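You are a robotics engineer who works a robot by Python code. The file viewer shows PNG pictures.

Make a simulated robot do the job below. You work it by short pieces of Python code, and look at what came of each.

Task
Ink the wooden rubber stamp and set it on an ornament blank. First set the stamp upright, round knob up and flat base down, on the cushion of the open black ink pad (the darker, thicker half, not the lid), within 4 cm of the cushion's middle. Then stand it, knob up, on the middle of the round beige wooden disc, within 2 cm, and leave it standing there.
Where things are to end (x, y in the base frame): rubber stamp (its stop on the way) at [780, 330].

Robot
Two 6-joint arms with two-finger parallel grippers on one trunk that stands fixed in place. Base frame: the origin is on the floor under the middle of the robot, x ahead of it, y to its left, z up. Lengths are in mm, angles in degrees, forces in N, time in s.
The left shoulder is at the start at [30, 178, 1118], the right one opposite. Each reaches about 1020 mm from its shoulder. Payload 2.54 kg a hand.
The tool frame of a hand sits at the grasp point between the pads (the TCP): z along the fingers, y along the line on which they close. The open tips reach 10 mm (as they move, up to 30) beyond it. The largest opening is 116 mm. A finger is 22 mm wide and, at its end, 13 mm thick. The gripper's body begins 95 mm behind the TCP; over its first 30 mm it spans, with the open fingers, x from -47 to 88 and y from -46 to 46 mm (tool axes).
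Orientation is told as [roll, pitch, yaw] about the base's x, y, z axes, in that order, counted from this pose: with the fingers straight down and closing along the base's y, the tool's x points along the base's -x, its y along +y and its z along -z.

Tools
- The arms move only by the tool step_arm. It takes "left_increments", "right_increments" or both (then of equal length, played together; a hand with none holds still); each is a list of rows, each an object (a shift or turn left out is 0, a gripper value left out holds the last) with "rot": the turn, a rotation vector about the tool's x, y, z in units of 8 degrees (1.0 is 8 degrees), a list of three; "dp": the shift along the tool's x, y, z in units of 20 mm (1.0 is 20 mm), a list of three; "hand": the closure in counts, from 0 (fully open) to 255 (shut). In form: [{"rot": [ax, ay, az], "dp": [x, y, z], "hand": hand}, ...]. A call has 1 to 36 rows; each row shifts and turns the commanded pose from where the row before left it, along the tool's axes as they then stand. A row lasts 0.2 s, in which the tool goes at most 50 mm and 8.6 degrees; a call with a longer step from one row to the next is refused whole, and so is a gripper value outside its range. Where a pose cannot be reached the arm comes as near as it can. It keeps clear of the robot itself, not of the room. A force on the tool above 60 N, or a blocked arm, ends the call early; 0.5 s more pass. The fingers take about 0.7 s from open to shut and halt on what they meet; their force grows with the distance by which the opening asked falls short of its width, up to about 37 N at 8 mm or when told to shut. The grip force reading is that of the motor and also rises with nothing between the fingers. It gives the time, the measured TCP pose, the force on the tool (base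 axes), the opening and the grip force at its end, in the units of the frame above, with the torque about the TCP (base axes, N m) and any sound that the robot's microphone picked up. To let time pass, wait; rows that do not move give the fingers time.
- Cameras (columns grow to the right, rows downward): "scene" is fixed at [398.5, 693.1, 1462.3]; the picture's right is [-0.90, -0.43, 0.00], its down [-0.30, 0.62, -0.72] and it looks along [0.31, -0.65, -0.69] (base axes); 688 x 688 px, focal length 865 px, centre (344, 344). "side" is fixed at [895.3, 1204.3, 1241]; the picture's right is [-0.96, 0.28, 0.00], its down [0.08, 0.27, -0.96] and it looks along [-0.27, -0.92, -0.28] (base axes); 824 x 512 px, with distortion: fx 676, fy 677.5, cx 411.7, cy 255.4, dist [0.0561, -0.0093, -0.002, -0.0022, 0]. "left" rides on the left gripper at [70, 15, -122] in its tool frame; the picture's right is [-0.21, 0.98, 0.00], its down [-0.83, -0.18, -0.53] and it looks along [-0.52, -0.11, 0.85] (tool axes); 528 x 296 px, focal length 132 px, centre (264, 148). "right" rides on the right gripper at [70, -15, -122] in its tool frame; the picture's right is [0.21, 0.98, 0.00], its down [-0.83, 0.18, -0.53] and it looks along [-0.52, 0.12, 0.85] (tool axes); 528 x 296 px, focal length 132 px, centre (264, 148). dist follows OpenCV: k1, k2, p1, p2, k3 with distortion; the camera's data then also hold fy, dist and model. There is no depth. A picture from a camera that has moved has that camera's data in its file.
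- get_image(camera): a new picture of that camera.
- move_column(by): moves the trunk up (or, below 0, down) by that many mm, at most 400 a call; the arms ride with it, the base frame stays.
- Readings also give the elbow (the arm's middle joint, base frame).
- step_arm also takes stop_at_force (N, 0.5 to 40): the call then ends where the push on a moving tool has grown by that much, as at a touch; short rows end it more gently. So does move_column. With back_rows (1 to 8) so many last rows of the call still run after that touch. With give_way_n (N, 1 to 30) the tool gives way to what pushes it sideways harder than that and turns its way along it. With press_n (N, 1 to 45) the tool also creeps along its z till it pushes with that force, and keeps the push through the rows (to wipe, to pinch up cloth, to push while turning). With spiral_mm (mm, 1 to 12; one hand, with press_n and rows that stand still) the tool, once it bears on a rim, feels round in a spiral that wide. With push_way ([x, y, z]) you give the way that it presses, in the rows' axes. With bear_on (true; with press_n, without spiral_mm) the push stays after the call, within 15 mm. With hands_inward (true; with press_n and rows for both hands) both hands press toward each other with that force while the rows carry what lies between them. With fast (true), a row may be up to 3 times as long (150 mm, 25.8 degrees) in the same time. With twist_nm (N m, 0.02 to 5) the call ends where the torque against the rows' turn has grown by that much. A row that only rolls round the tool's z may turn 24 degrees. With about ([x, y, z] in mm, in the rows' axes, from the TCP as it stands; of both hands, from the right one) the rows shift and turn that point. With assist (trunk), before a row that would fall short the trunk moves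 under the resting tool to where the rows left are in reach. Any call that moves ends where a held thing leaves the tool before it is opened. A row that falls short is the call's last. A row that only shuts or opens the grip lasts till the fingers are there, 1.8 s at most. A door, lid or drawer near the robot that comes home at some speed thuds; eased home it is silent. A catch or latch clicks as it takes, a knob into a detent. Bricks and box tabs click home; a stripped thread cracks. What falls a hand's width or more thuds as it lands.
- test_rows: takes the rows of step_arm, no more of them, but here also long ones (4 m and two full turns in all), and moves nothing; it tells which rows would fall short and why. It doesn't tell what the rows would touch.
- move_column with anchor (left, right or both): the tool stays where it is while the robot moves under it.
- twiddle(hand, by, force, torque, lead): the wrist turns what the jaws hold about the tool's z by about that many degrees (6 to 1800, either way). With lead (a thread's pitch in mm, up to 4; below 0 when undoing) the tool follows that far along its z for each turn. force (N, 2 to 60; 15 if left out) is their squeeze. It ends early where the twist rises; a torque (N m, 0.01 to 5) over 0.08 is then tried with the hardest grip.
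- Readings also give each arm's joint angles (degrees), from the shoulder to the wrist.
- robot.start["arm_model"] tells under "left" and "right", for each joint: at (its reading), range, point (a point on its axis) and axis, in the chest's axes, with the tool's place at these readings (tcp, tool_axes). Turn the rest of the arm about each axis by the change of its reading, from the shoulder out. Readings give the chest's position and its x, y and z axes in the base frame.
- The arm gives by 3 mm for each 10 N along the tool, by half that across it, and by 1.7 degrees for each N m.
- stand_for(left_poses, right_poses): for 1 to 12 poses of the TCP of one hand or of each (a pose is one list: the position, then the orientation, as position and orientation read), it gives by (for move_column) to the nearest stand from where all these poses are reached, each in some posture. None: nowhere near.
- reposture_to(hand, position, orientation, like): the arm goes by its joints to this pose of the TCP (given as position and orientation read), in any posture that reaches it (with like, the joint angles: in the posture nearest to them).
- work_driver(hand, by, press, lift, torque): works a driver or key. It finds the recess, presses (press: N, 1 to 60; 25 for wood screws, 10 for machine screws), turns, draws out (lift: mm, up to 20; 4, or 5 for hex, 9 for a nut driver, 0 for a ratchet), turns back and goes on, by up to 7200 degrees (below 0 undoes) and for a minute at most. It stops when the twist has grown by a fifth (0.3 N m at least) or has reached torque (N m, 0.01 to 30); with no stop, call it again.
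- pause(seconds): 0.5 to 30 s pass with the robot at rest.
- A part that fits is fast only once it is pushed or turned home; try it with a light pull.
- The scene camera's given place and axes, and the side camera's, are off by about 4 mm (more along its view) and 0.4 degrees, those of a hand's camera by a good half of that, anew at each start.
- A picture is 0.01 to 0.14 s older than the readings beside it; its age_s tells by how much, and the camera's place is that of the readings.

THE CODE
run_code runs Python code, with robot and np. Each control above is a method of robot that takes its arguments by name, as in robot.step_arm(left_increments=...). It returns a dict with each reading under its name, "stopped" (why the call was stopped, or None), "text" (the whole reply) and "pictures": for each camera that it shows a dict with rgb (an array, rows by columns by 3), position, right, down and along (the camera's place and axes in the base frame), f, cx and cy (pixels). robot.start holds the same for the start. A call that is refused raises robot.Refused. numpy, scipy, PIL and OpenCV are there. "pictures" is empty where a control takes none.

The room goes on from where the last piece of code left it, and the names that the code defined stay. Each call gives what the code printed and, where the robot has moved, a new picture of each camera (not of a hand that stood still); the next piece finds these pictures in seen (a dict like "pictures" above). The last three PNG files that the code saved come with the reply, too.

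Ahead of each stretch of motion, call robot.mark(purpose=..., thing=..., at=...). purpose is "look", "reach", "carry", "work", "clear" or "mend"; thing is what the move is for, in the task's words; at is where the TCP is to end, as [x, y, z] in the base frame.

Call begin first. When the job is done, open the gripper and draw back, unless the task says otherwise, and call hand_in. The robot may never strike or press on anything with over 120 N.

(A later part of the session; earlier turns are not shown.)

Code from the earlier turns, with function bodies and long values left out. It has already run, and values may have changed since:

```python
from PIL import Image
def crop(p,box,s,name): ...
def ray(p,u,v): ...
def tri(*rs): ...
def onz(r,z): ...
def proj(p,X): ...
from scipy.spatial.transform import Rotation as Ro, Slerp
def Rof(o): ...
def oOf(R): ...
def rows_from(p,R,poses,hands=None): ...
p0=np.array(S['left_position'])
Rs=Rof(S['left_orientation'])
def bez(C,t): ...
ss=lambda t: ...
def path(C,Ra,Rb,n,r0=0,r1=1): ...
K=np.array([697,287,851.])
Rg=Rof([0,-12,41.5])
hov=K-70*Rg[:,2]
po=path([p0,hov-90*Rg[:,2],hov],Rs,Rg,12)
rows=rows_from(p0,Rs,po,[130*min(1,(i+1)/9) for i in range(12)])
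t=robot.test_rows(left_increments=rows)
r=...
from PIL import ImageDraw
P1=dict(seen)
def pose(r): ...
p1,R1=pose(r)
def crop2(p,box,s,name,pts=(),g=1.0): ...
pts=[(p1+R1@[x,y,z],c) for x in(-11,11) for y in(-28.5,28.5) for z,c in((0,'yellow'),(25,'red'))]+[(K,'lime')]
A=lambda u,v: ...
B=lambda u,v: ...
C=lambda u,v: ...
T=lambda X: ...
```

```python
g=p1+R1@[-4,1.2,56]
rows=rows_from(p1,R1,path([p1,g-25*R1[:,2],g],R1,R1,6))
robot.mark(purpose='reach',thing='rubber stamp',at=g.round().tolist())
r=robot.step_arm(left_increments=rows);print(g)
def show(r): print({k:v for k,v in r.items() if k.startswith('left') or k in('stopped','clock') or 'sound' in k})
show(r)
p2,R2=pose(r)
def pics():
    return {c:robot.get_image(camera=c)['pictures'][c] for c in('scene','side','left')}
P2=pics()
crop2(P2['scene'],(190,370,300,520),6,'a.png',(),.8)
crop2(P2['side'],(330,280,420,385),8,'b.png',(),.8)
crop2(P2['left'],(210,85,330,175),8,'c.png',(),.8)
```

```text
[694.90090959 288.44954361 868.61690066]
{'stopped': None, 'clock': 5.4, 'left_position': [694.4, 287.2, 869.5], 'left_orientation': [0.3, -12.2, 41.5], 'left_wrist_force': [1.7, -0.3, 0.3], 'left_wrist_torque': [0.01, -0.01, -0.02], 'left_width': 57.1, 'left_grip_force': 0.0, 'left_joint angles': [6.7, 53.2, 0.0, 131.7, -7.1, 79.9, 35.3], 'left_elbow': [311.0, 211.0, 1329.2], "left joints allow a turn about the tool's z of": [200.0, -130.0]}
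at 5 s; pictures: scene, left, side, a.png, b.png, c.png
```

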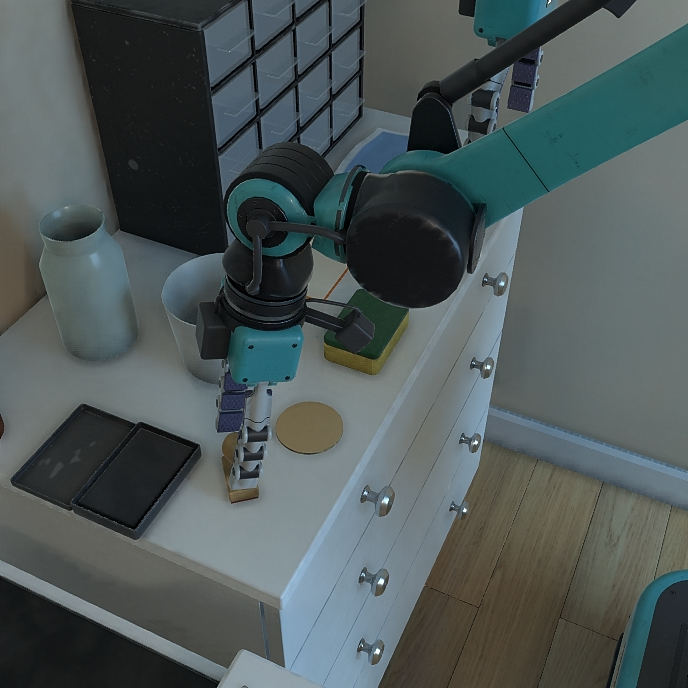

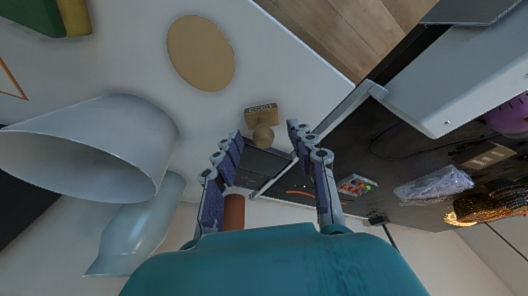

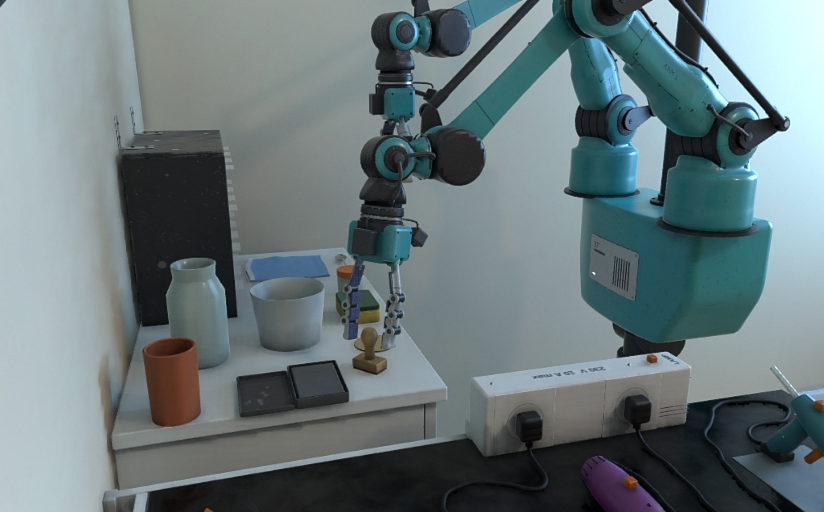

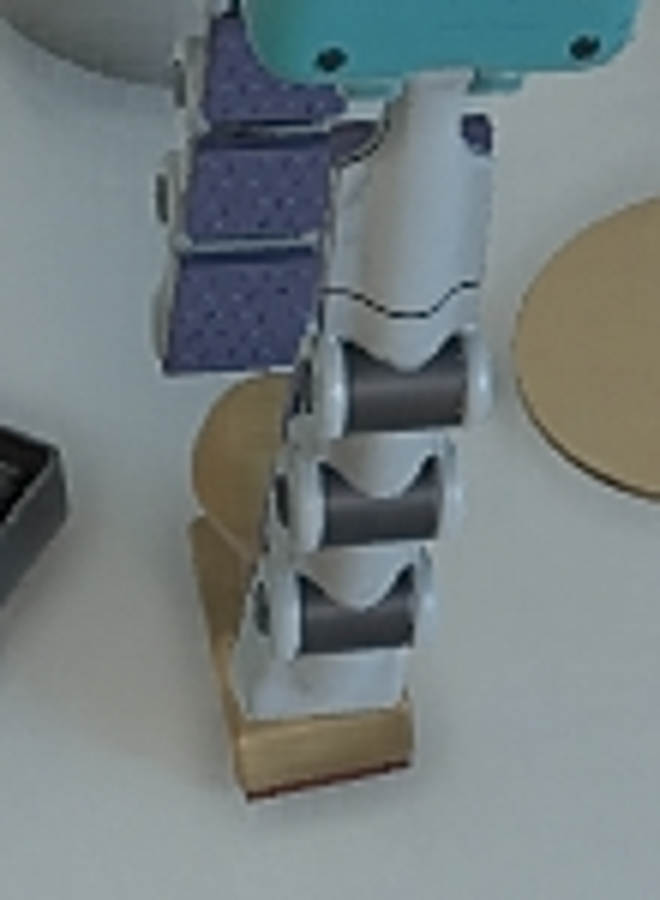

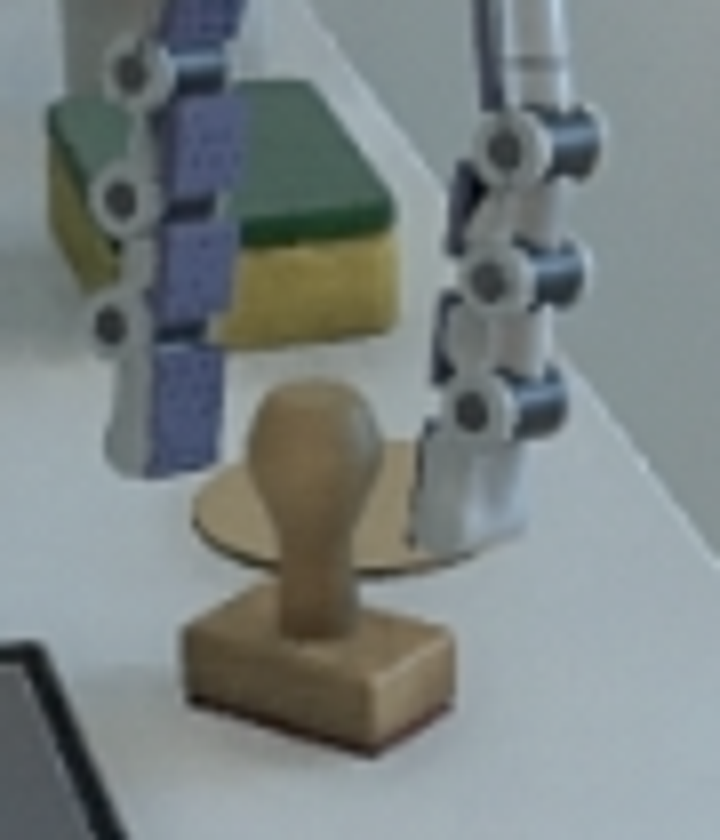

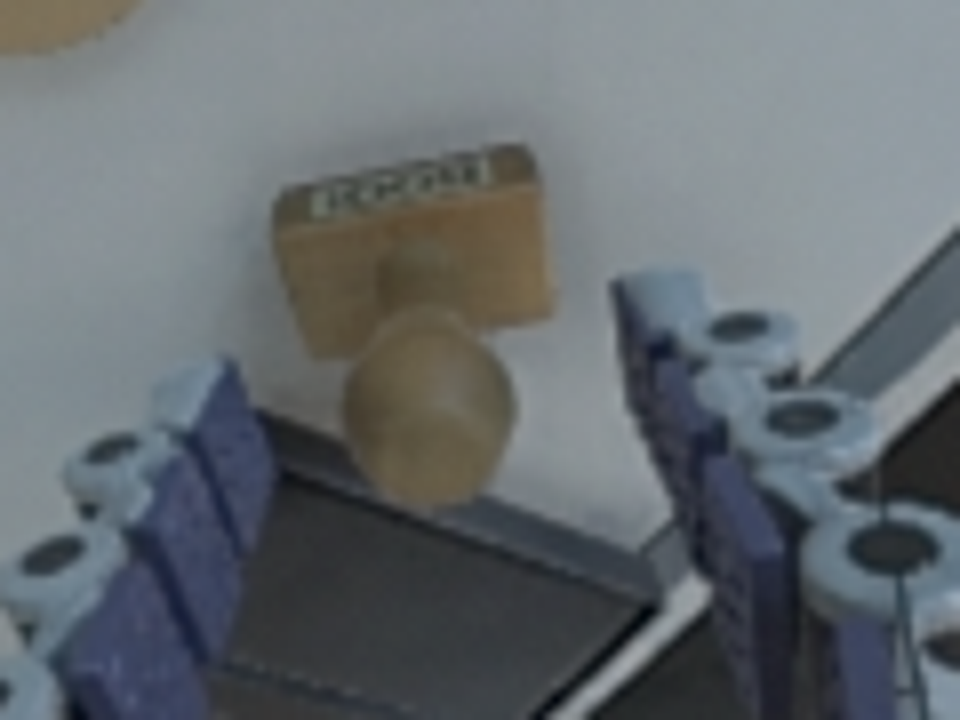

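```python
robot.mark(purpose='reach',thing='rubber stamp',at=p2.round().tolist())
r=robot.step_arm(left_increments=[{'hand':220},{}]);show(r)
p3,R3=pose(r)
P3=pics()
crop2(P3['scene'],(190,370,300,520),6,'a.png',(),.8)
crop2(P3['side'],(330,280,420,385),8,'b.png',(),.8)
crop2(P3['left'],(210,85,330,175),8,'c.png',(),.8)
```

```text
{'stopped': None, 'clock': 6.5, 'left_position': [694.6, 287.2, 869.4], 'left_orientation': [0.2, -11.9, 41.4], 'left_wrist_force': [-0.3, -0.3, 0.1], 'left_mean force': [0.1, -0.05, 0.19], 'left_wrist_torque': [0.02, 0.0, -0.03], 'left_width': 24.6, 'left_grip_force': 36.9, 'left_joint angles': [6.8, 53.3, 0.0, 131.6, -7.1, 80.0, 35.2], 'left_elbow': [314.4, 212.5, 1329.2], "left joints allow a turn about the tool's z of": [200.0, -130.0]}
at 7 s; pictures: scene, left, side, a.png, b.png, c.png
```

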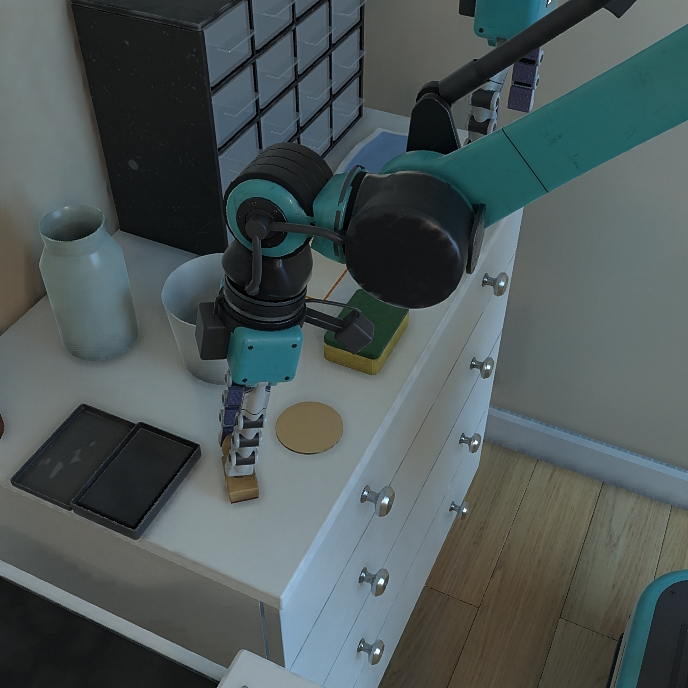

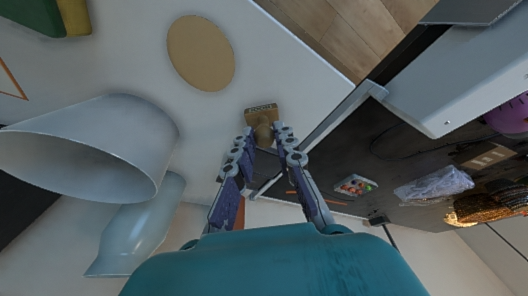

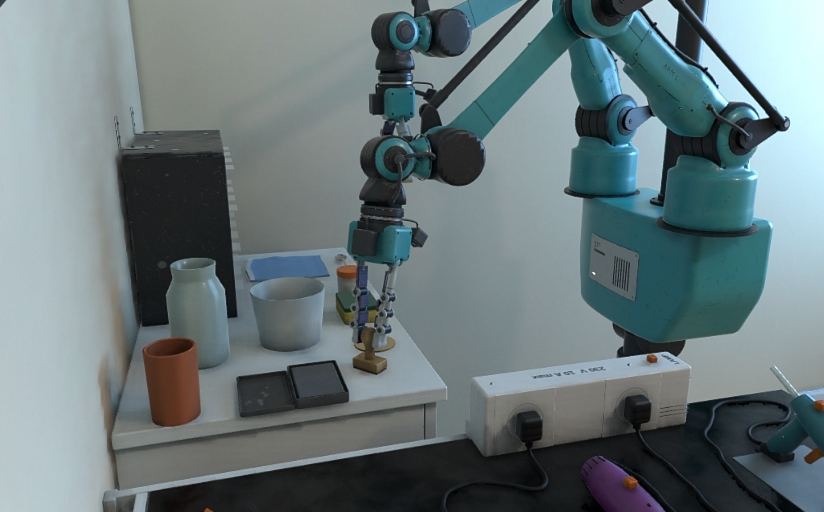

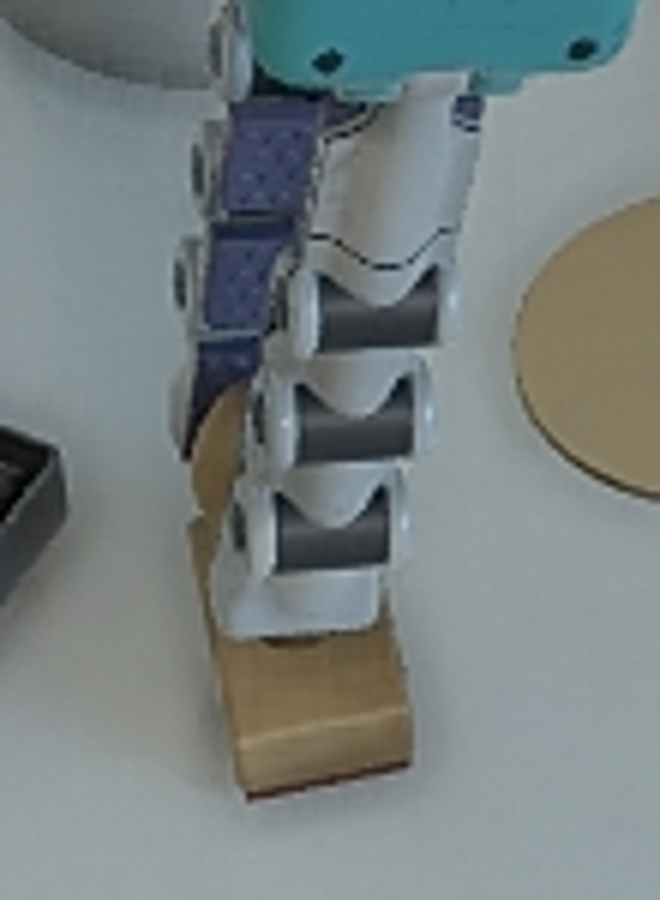

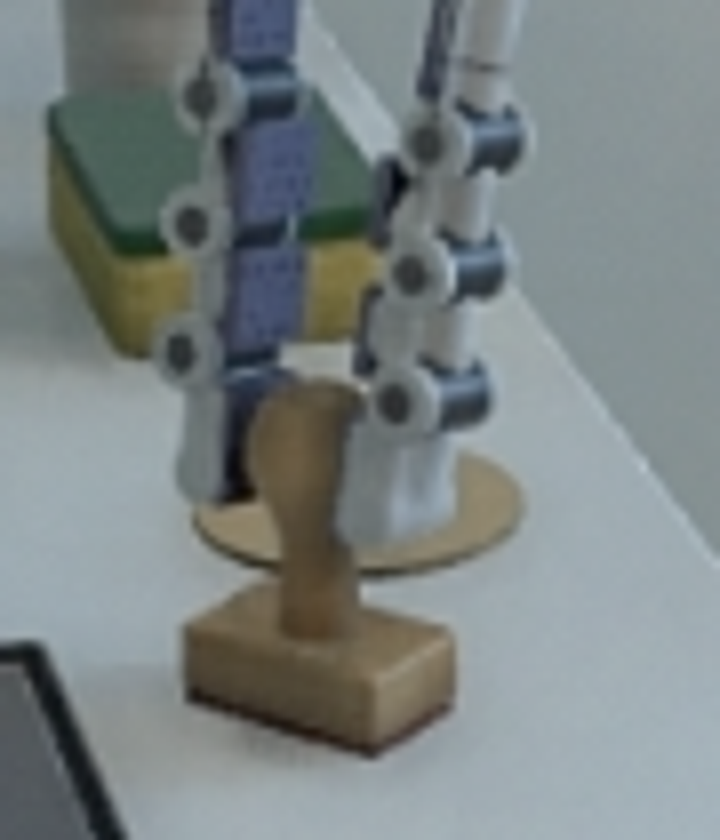

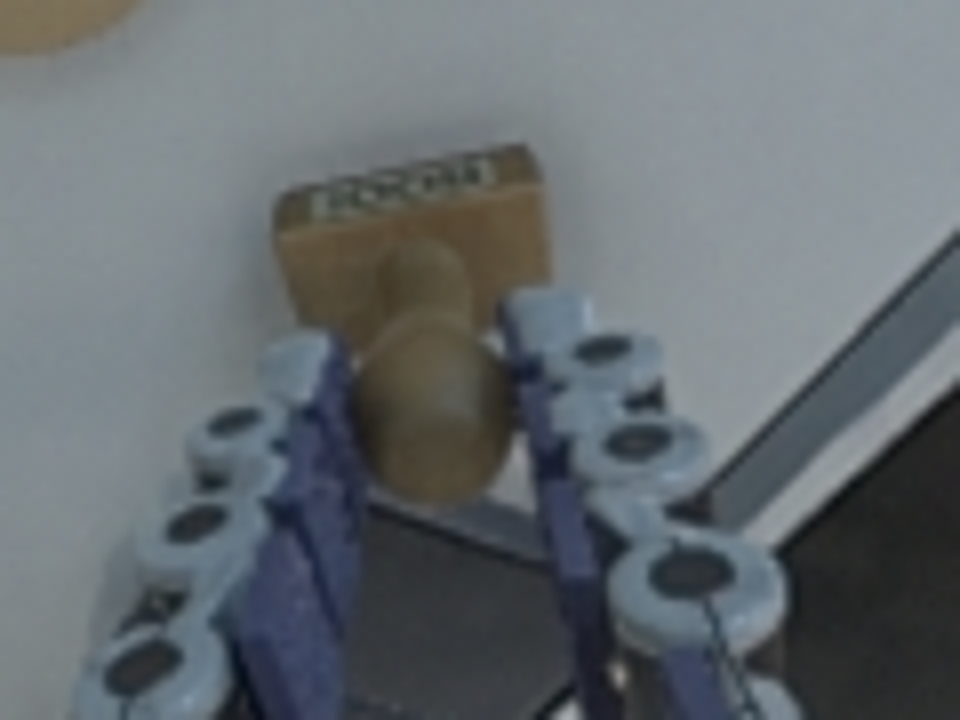

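```python
kt=np.array([0,0,18.])
Kg=p3+R3@kt
Rpad=Ro.from_euler('z',-41.4,degrees=True).as_matrix()@R3
ppad=Kg+[85.9,41.7,12]-Rpad@kt
h=ppad+[0,0,10]
po=path([p3,p3+[0,0,60],h+[0,0,40],h],R3,Rpad,12,0.1,0.9)
rows=rows_from(p3,R3,po)
t=robot.test_rows(left_increments=rows);print(t['text'],max(np.linalg.norm(x['rot']) for x in rows))
robot.mark(purpose='carry',thing='rubber stamp to the ink pad cushion',at=ppad.round().tolist())
r=robot.step_arm(left_increments=rows);show(r);print(h)
p4,R4=pose(r)
P4=pics()
crop2(P4['scene'],(50,390,220,550),6,'a.png',(),.7)
crop2(P4['side'],(270,300,370,415),8,'b.png',(),.7)
crop2(P4['left'],(200,75,330,175),8,'c.png',(),.7)
```

```text
every row is in reach 0.7968953450520856
{'stopped': None, 'clock': 9.5, 'left_position': [779.8, 331.7, 890.8], 'left_orientation': [0.1, -12.0, -0.2], 'left_wrist_force': [-0.4, 0.0, -0.7], 'left_wrist_torque': [0.0, 0.01, -0.04], 'left_width': 24.6, 'left_grip_force': 36.3, 'left_joint angles': [12.3, 63.5, 0.0, 115.5, 2.5, 78.0, -12.7], 'left_elbow': [338.5, 244.7, 1277.5], "left joints allow a turn about the tool's z of": [160.0, -180.0]}
[779.53094771 331.33885903 891.4       ]
at 10 s; pictures: scene, left, side, a.png, b.png, c.png
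```

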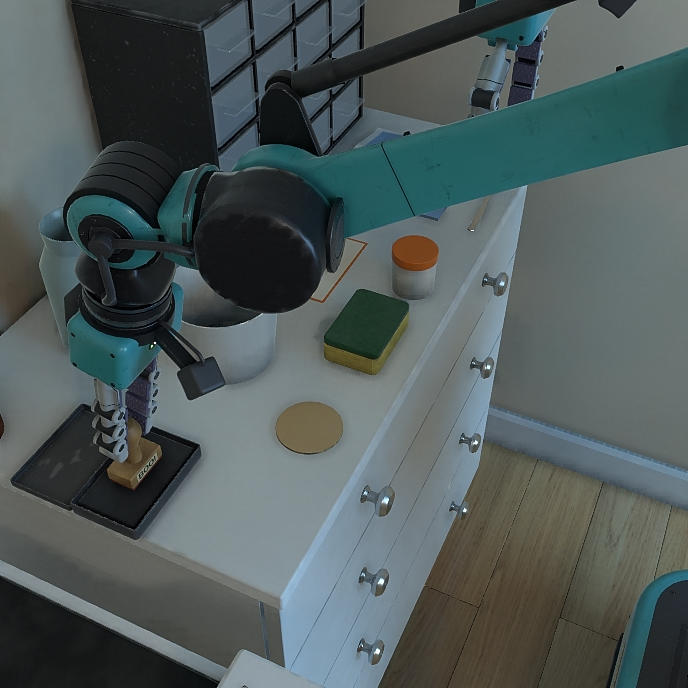

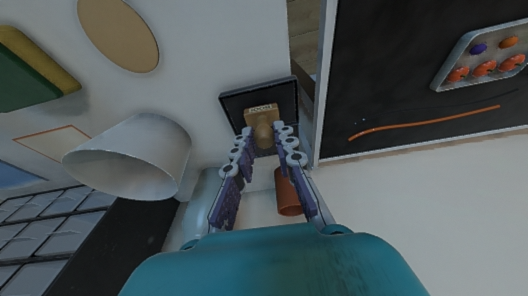

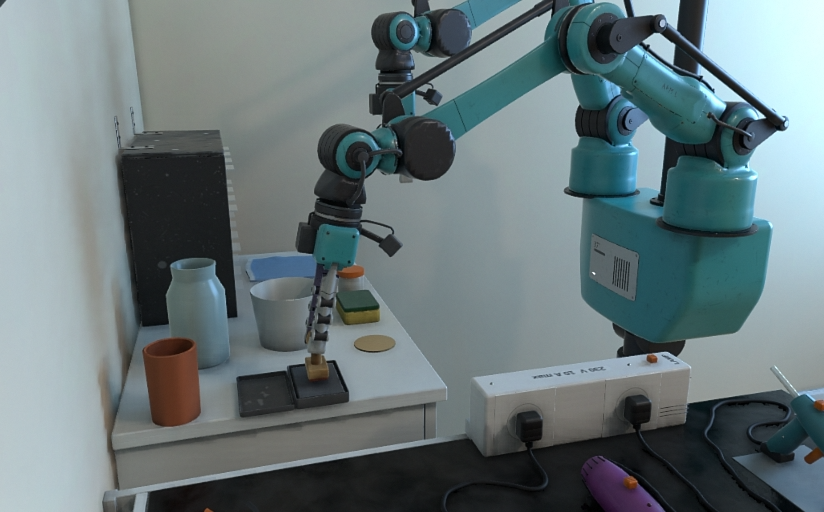

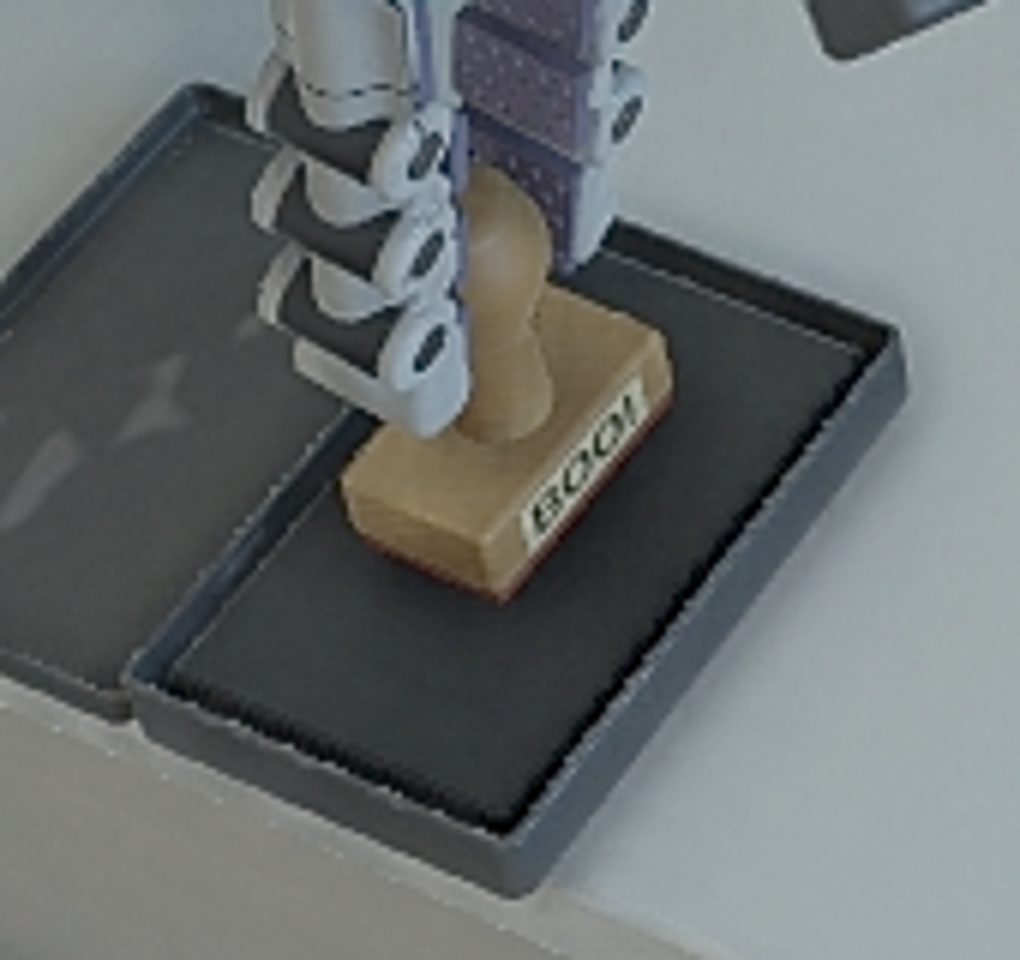

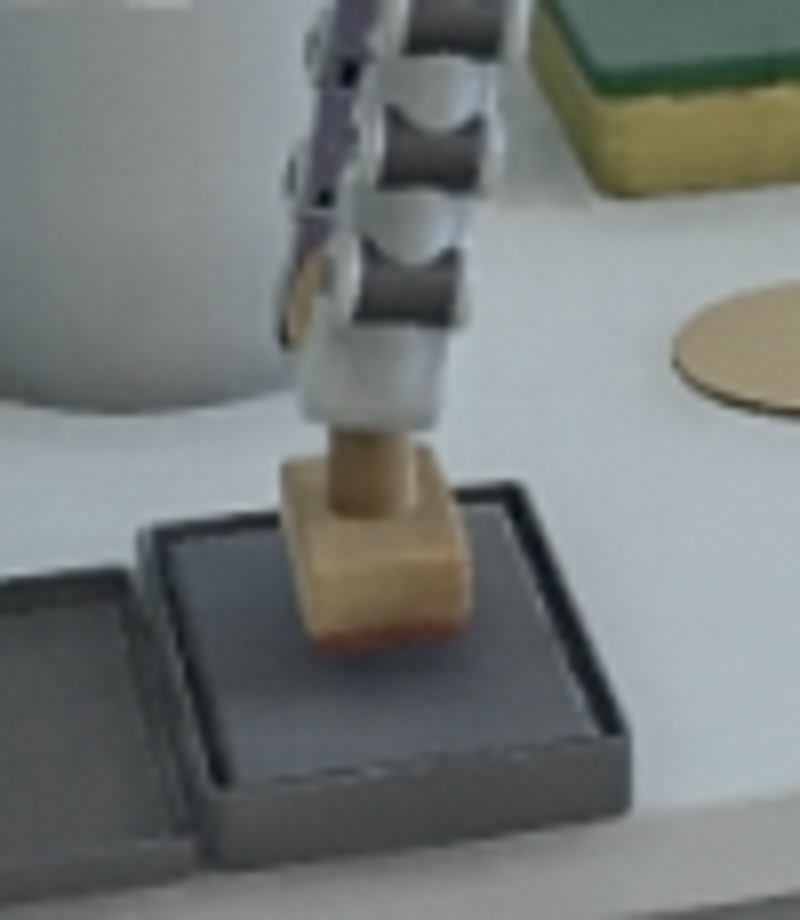

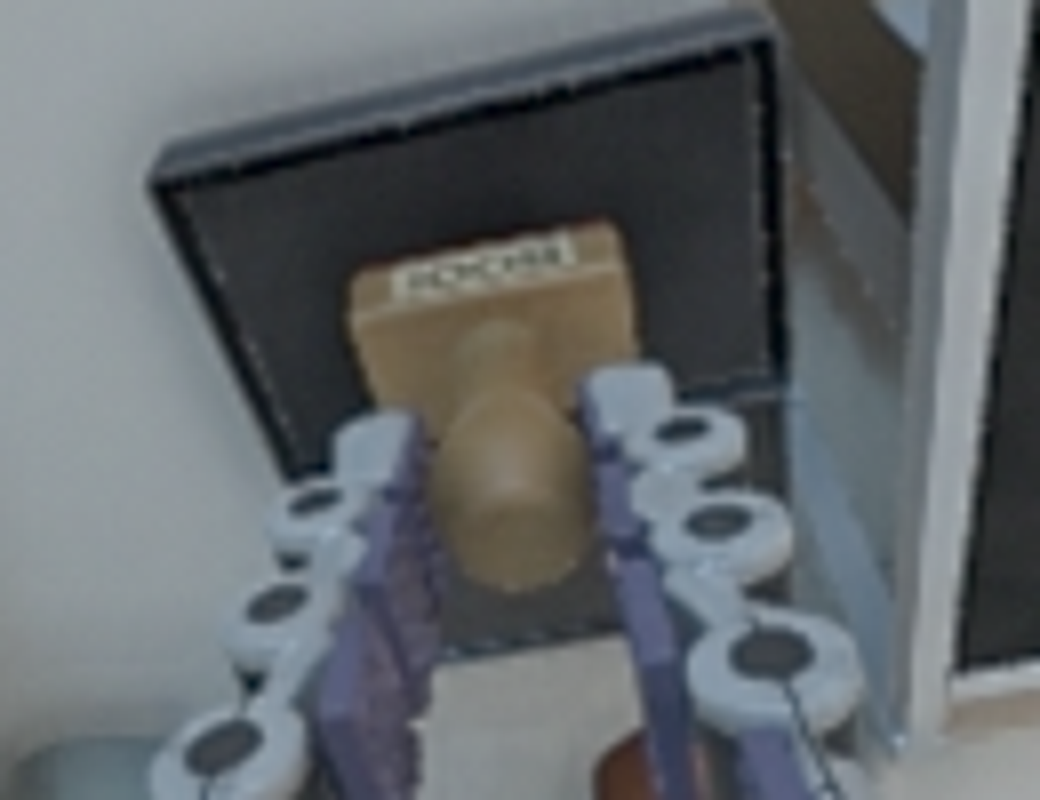

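```python
rows=rows_from(p4,R4,[(p4-[0,0,d],R4) for d in (4,7.5,10,12,13.5,15,16.5,18)])
robot.mark(purpose='carry',thing='rubber stamp onto the ink pad cushion',at=ppad.round().tolist())
r=robot.step_arm(left_increments=rows,stop_at_force=4);show(r)
p5,R5=pose(r)
P5=pics()
crop2(P5['scene'],(50,390,220,550),6,'a.png',(),.7)
crop2(P5['side'],(270,300,370,415),8,'b.png',(),.7)
```

```text
{'stopped': "stopped in row 5 (left hand): the force on the tool changed by as much as was asked; the commanded pose now lies on the row's line, as far along as the tool got", 'clock': 10.9, 'left_position': [780.5, 331.4, 883.0], 'left_orientation': [0.1, -12.1, -0.1], 'left_wrist_force': [0.7, 0.4, 0.7], 'left_wrist_torque': [0.01, -0.07, 0.01], 'left_width': 24.6, 'left_grip_force': 36.0, 'left_joint angles': [12.4, 64.3, 0.0, 116.3, 2.5, 78.0, -12.8], 'left_elbow': [338.8, 243.3, 1272.6], "left joints allow a turn about the tool's z of": [160.0, -180.0]}
at 11 s; pictures: scene, left, side, a.png, b.png
```

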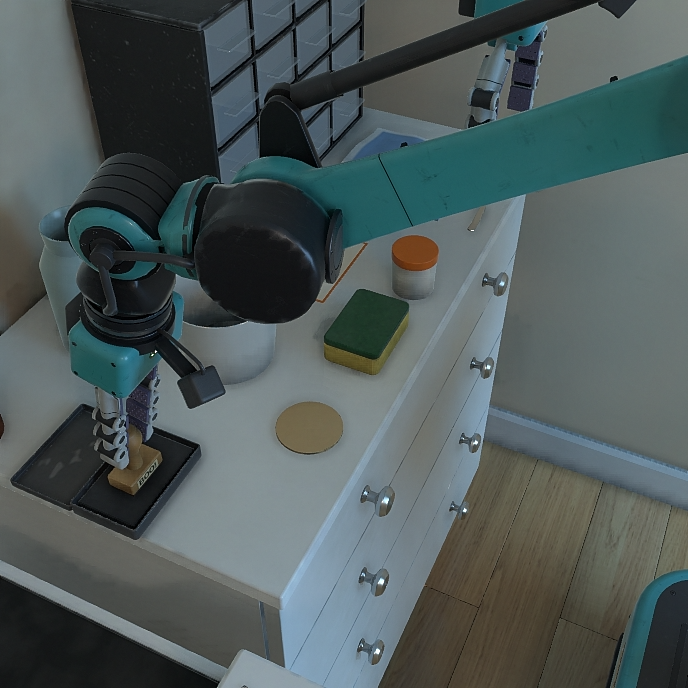

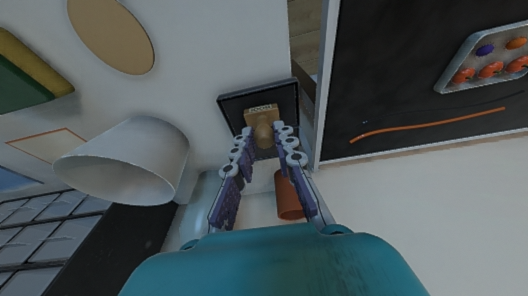

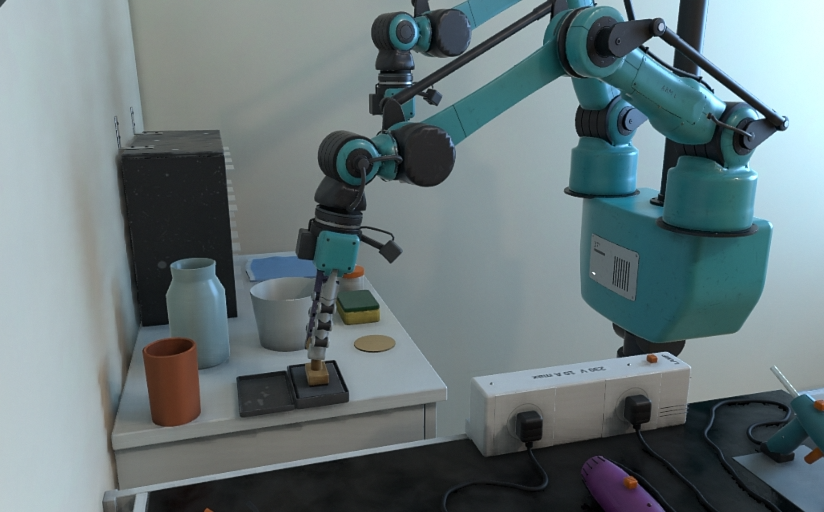

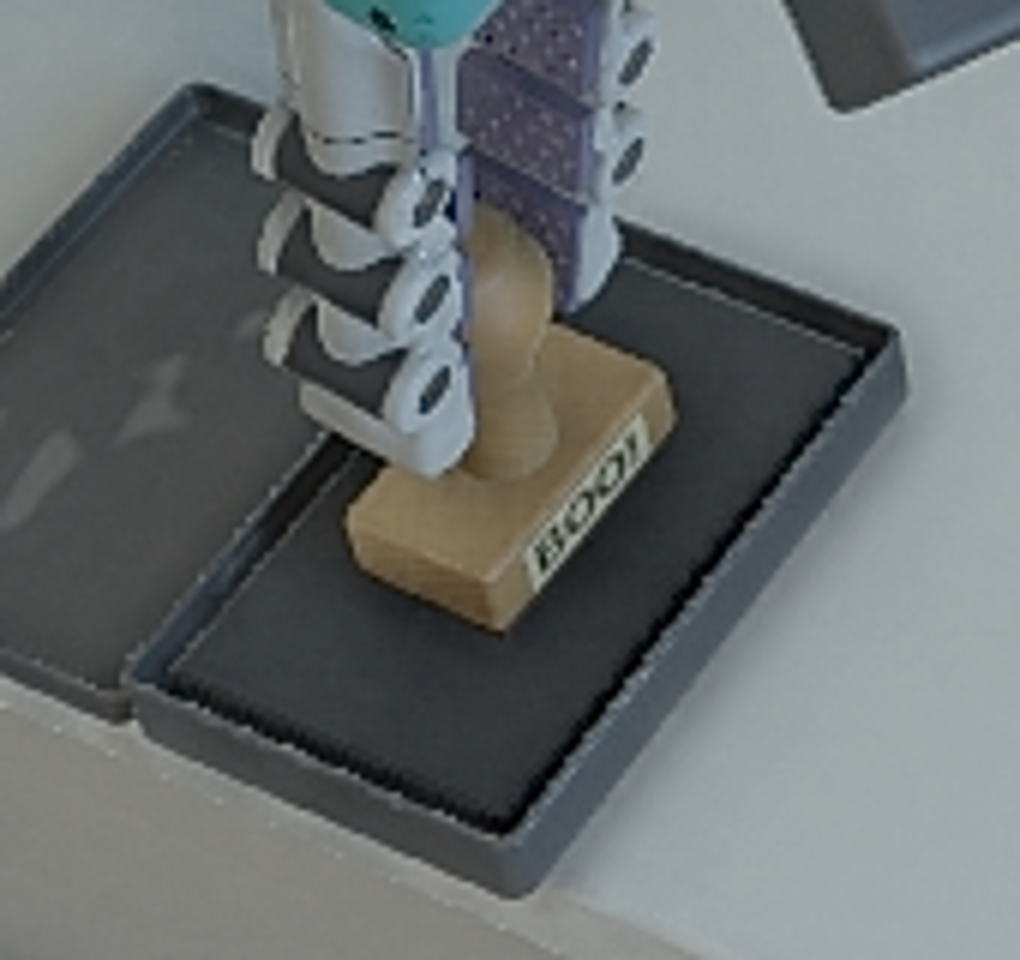

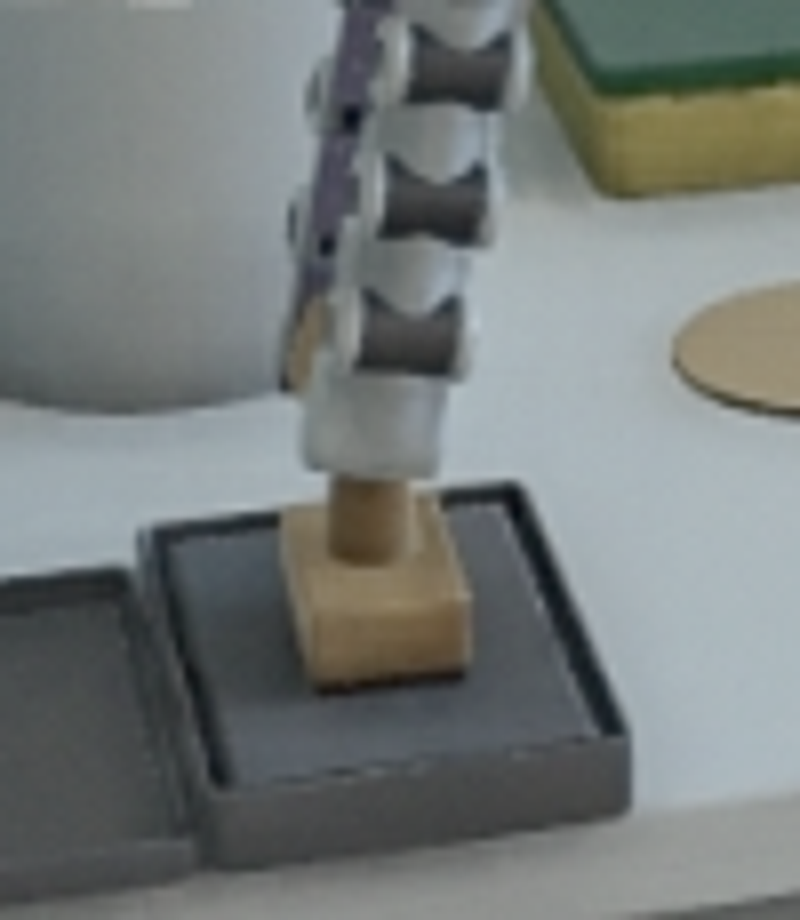

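```python
robot.mark(purpose='carry',thing='rubber stamp, set standing on the ink pad cushion',at=p5.round().tolist())
r=robot.step_arm(left_increments=[{'hand':150}]+[{}]*6);show(r)
p6,R6=pose(r)
P6=pics()
crop2(P6['scene'],(50,390,220,550),6,'a.png',(),.7)
crop2(P6['side'],(270,300,370,415),8,'b.png',(),.7)
crop2(P6['left'],(200,75,330,175),8,'c.png',(),.7)
```

```text
{'stopped': None, 'clock': 12.9, 'left_position': [780.2, 331.0, 882.6], 'left_orientation': [0.0, -12.0, -0.1], 'left_wrist_force': [0.4, 0.0, -0.4], 'left_mean force': [0.08, -0.01, 0.14], 'left_wrist_torque': [0.0, -0.01, 0.04], 'left_width': 48.0, 'left_grip_force': 0.1, 'left_joint angles': [12.3, 64.2, 0.0, 116.4, 2.5, 78.0, -12.7], 'left_elbow': [338.8, 243.3, 1272.6], "left joints allow a turn about the tool's z of": [160.0, -180.0]}
at 13 s; pictures: scene, left, side, a.png, b.png, c.png
```

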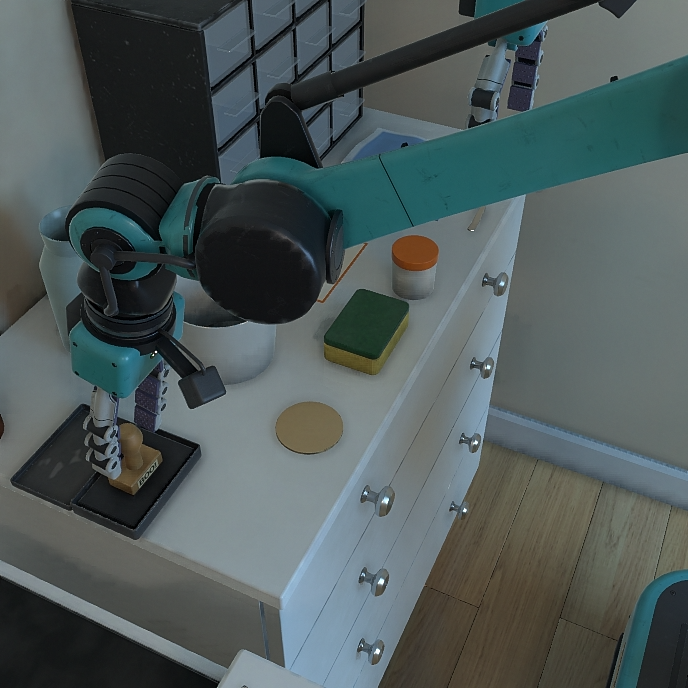

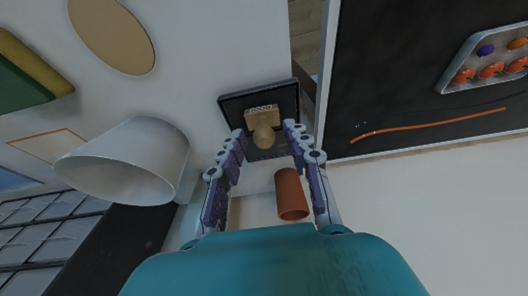

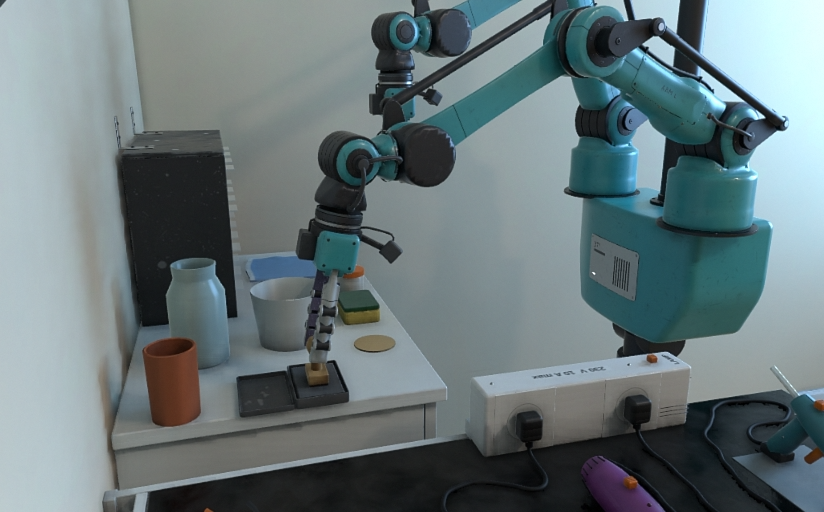

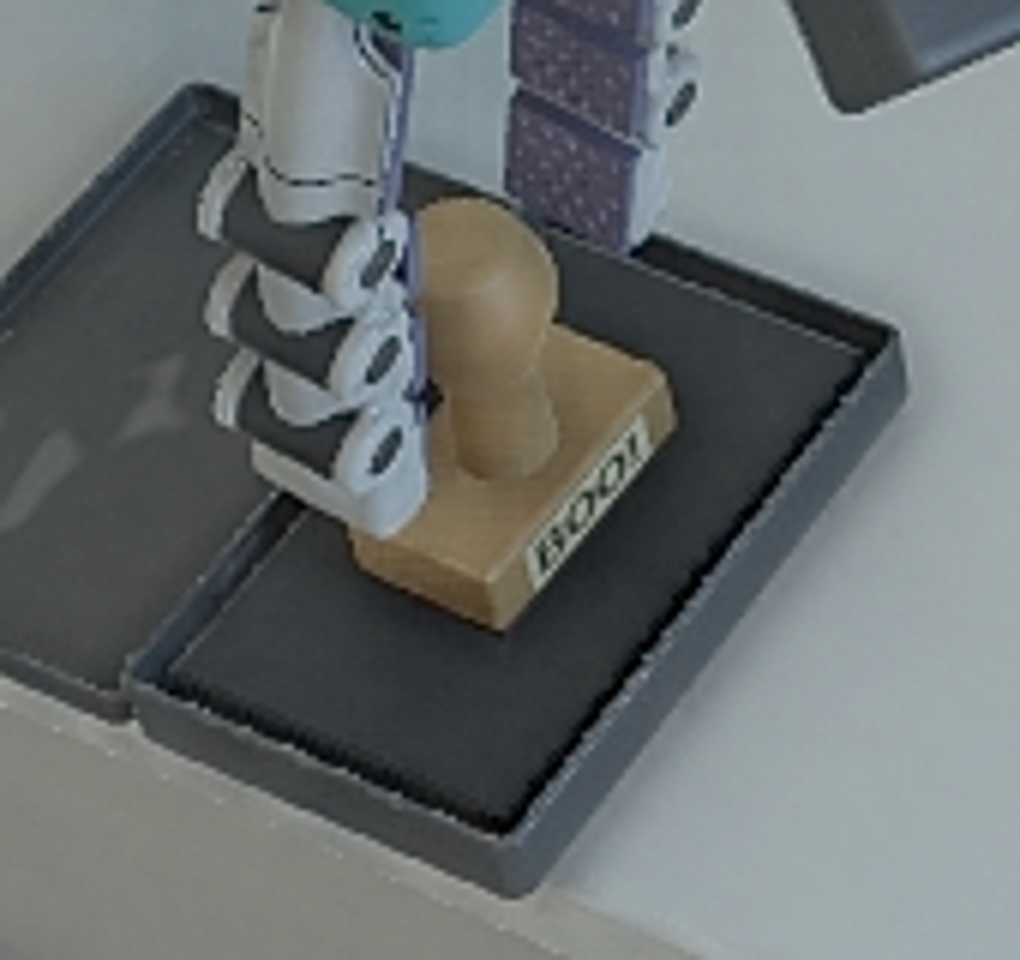

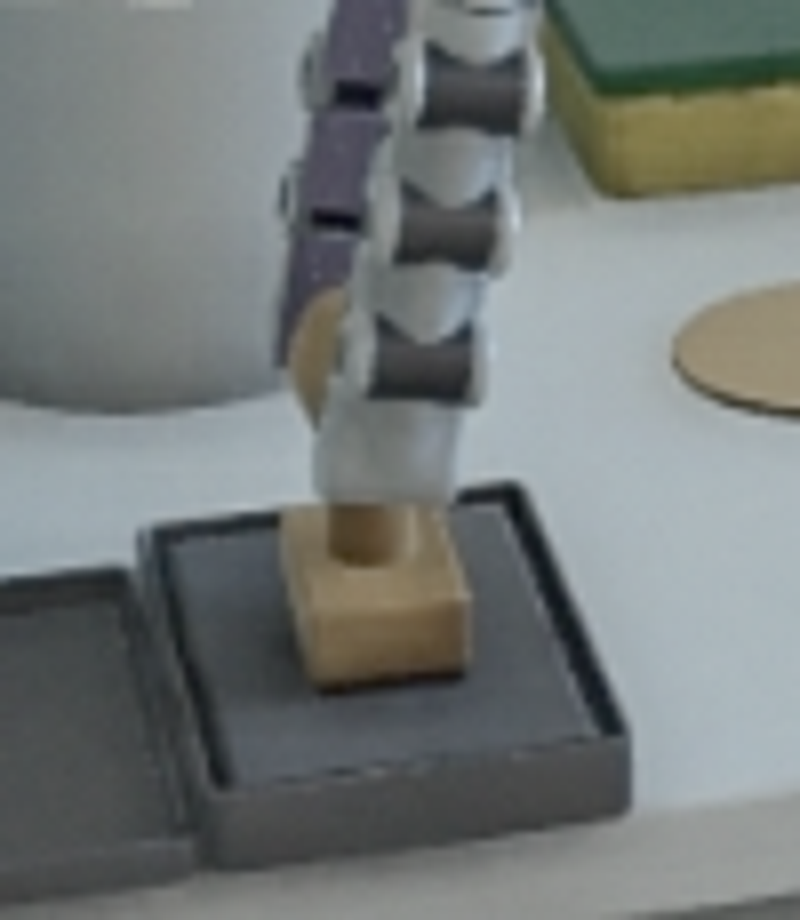

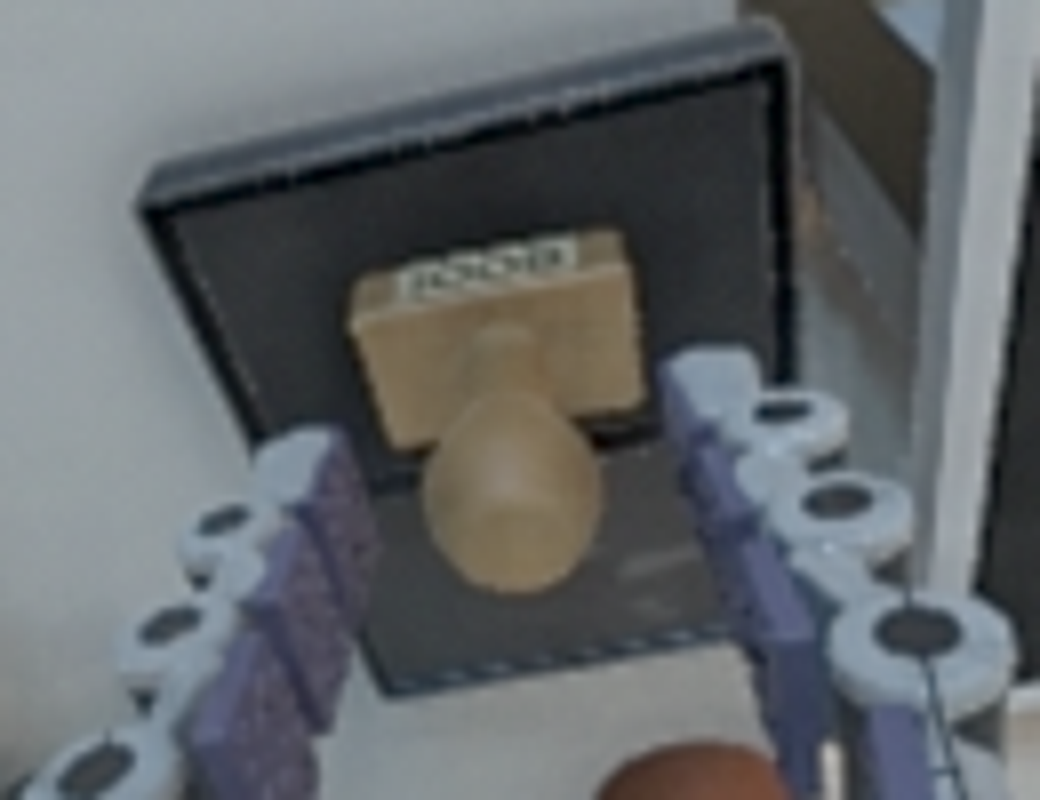

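```python
robot.mark(purpose='reach',thing='rubber stamp',at=p6.round().tolist())
r=robot.step_arm(left_increments=[{'hand':220}]);show(r)
p7,R7=pose(r)
assert 21<r['left_width']<28 and r['left_grip_force']>20
pd=Kg+[-28.3,-87.3,2.5]-Rpad@kt
h=pd+[0,0,9]
rows=rows_from(p7,R7,path([p7,p7+[0,0,50],h+[0,0,50],h],R7,Rpad,12))
robot.mark(purpose='carry',thing='rubber stamp to the wooden disc',at=pd.round().tolist())
r=robot.step_arm(left_increments=rows);show(r);print(h)
p8,R8=pose(r)
P8=pics()
crop2(P8['scene'],(255,350,365,470),8,'a.png',(),.8)
crop2(P8['side'],(335,280,415,365),10,'b.png',(),.8)
crop2(P8['left'],(200,75,330,175),8,'c.png',(),.8)
```

```text
{'stopped': None, 'clock': 14.2, 'left_position': [780.7, 330.9, 883.3], 'left_orientation': [0.2, -12.5, -0.2], 'left_wrist_force': [0.0, -0.2, -0.5], 'left_mean force': [-0.22, -0.17, 0.18], 'left_wrist_torque': [0.0, -0.03, 0.0], 'left_width': 25.0, 'left_grip_force': 35.4, 'left_joint angles': [12.3, 64.0, 0.0, 116.6, 2.5, 77.6, -12.7], 'left_elbow': [342.0, 245.3, 1274.0], "left joints allow a turn about the tool's z of": [160.0, -180.0]}
{'stopped': None, 'clock': 17.0, 'left_position': [663.9, 201.9, 880.2], 'left_orientation': [0.2, -11.6, -0.1], 'left_wrist_force': [-0.1, -0.1, -0.3], 'left_wrist_torque': [0.0, 0.01, -0.01], 'left_width': 25.0, 'left_grip_force': 35.7, 'left_joint angles': [2.2, 46.6, 0.0, 136.4, 0.1, 78.2, -2.3], 'left_elbow': [287.3, 190.4, 1361.2], "left joints allow a turn about the tool's z of": [170.0, -170.0]}
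[665.33094771 202.33885903 880.9       ]
at 17 s; pictures: scene, left, side, a.png, b.png, c.png
```

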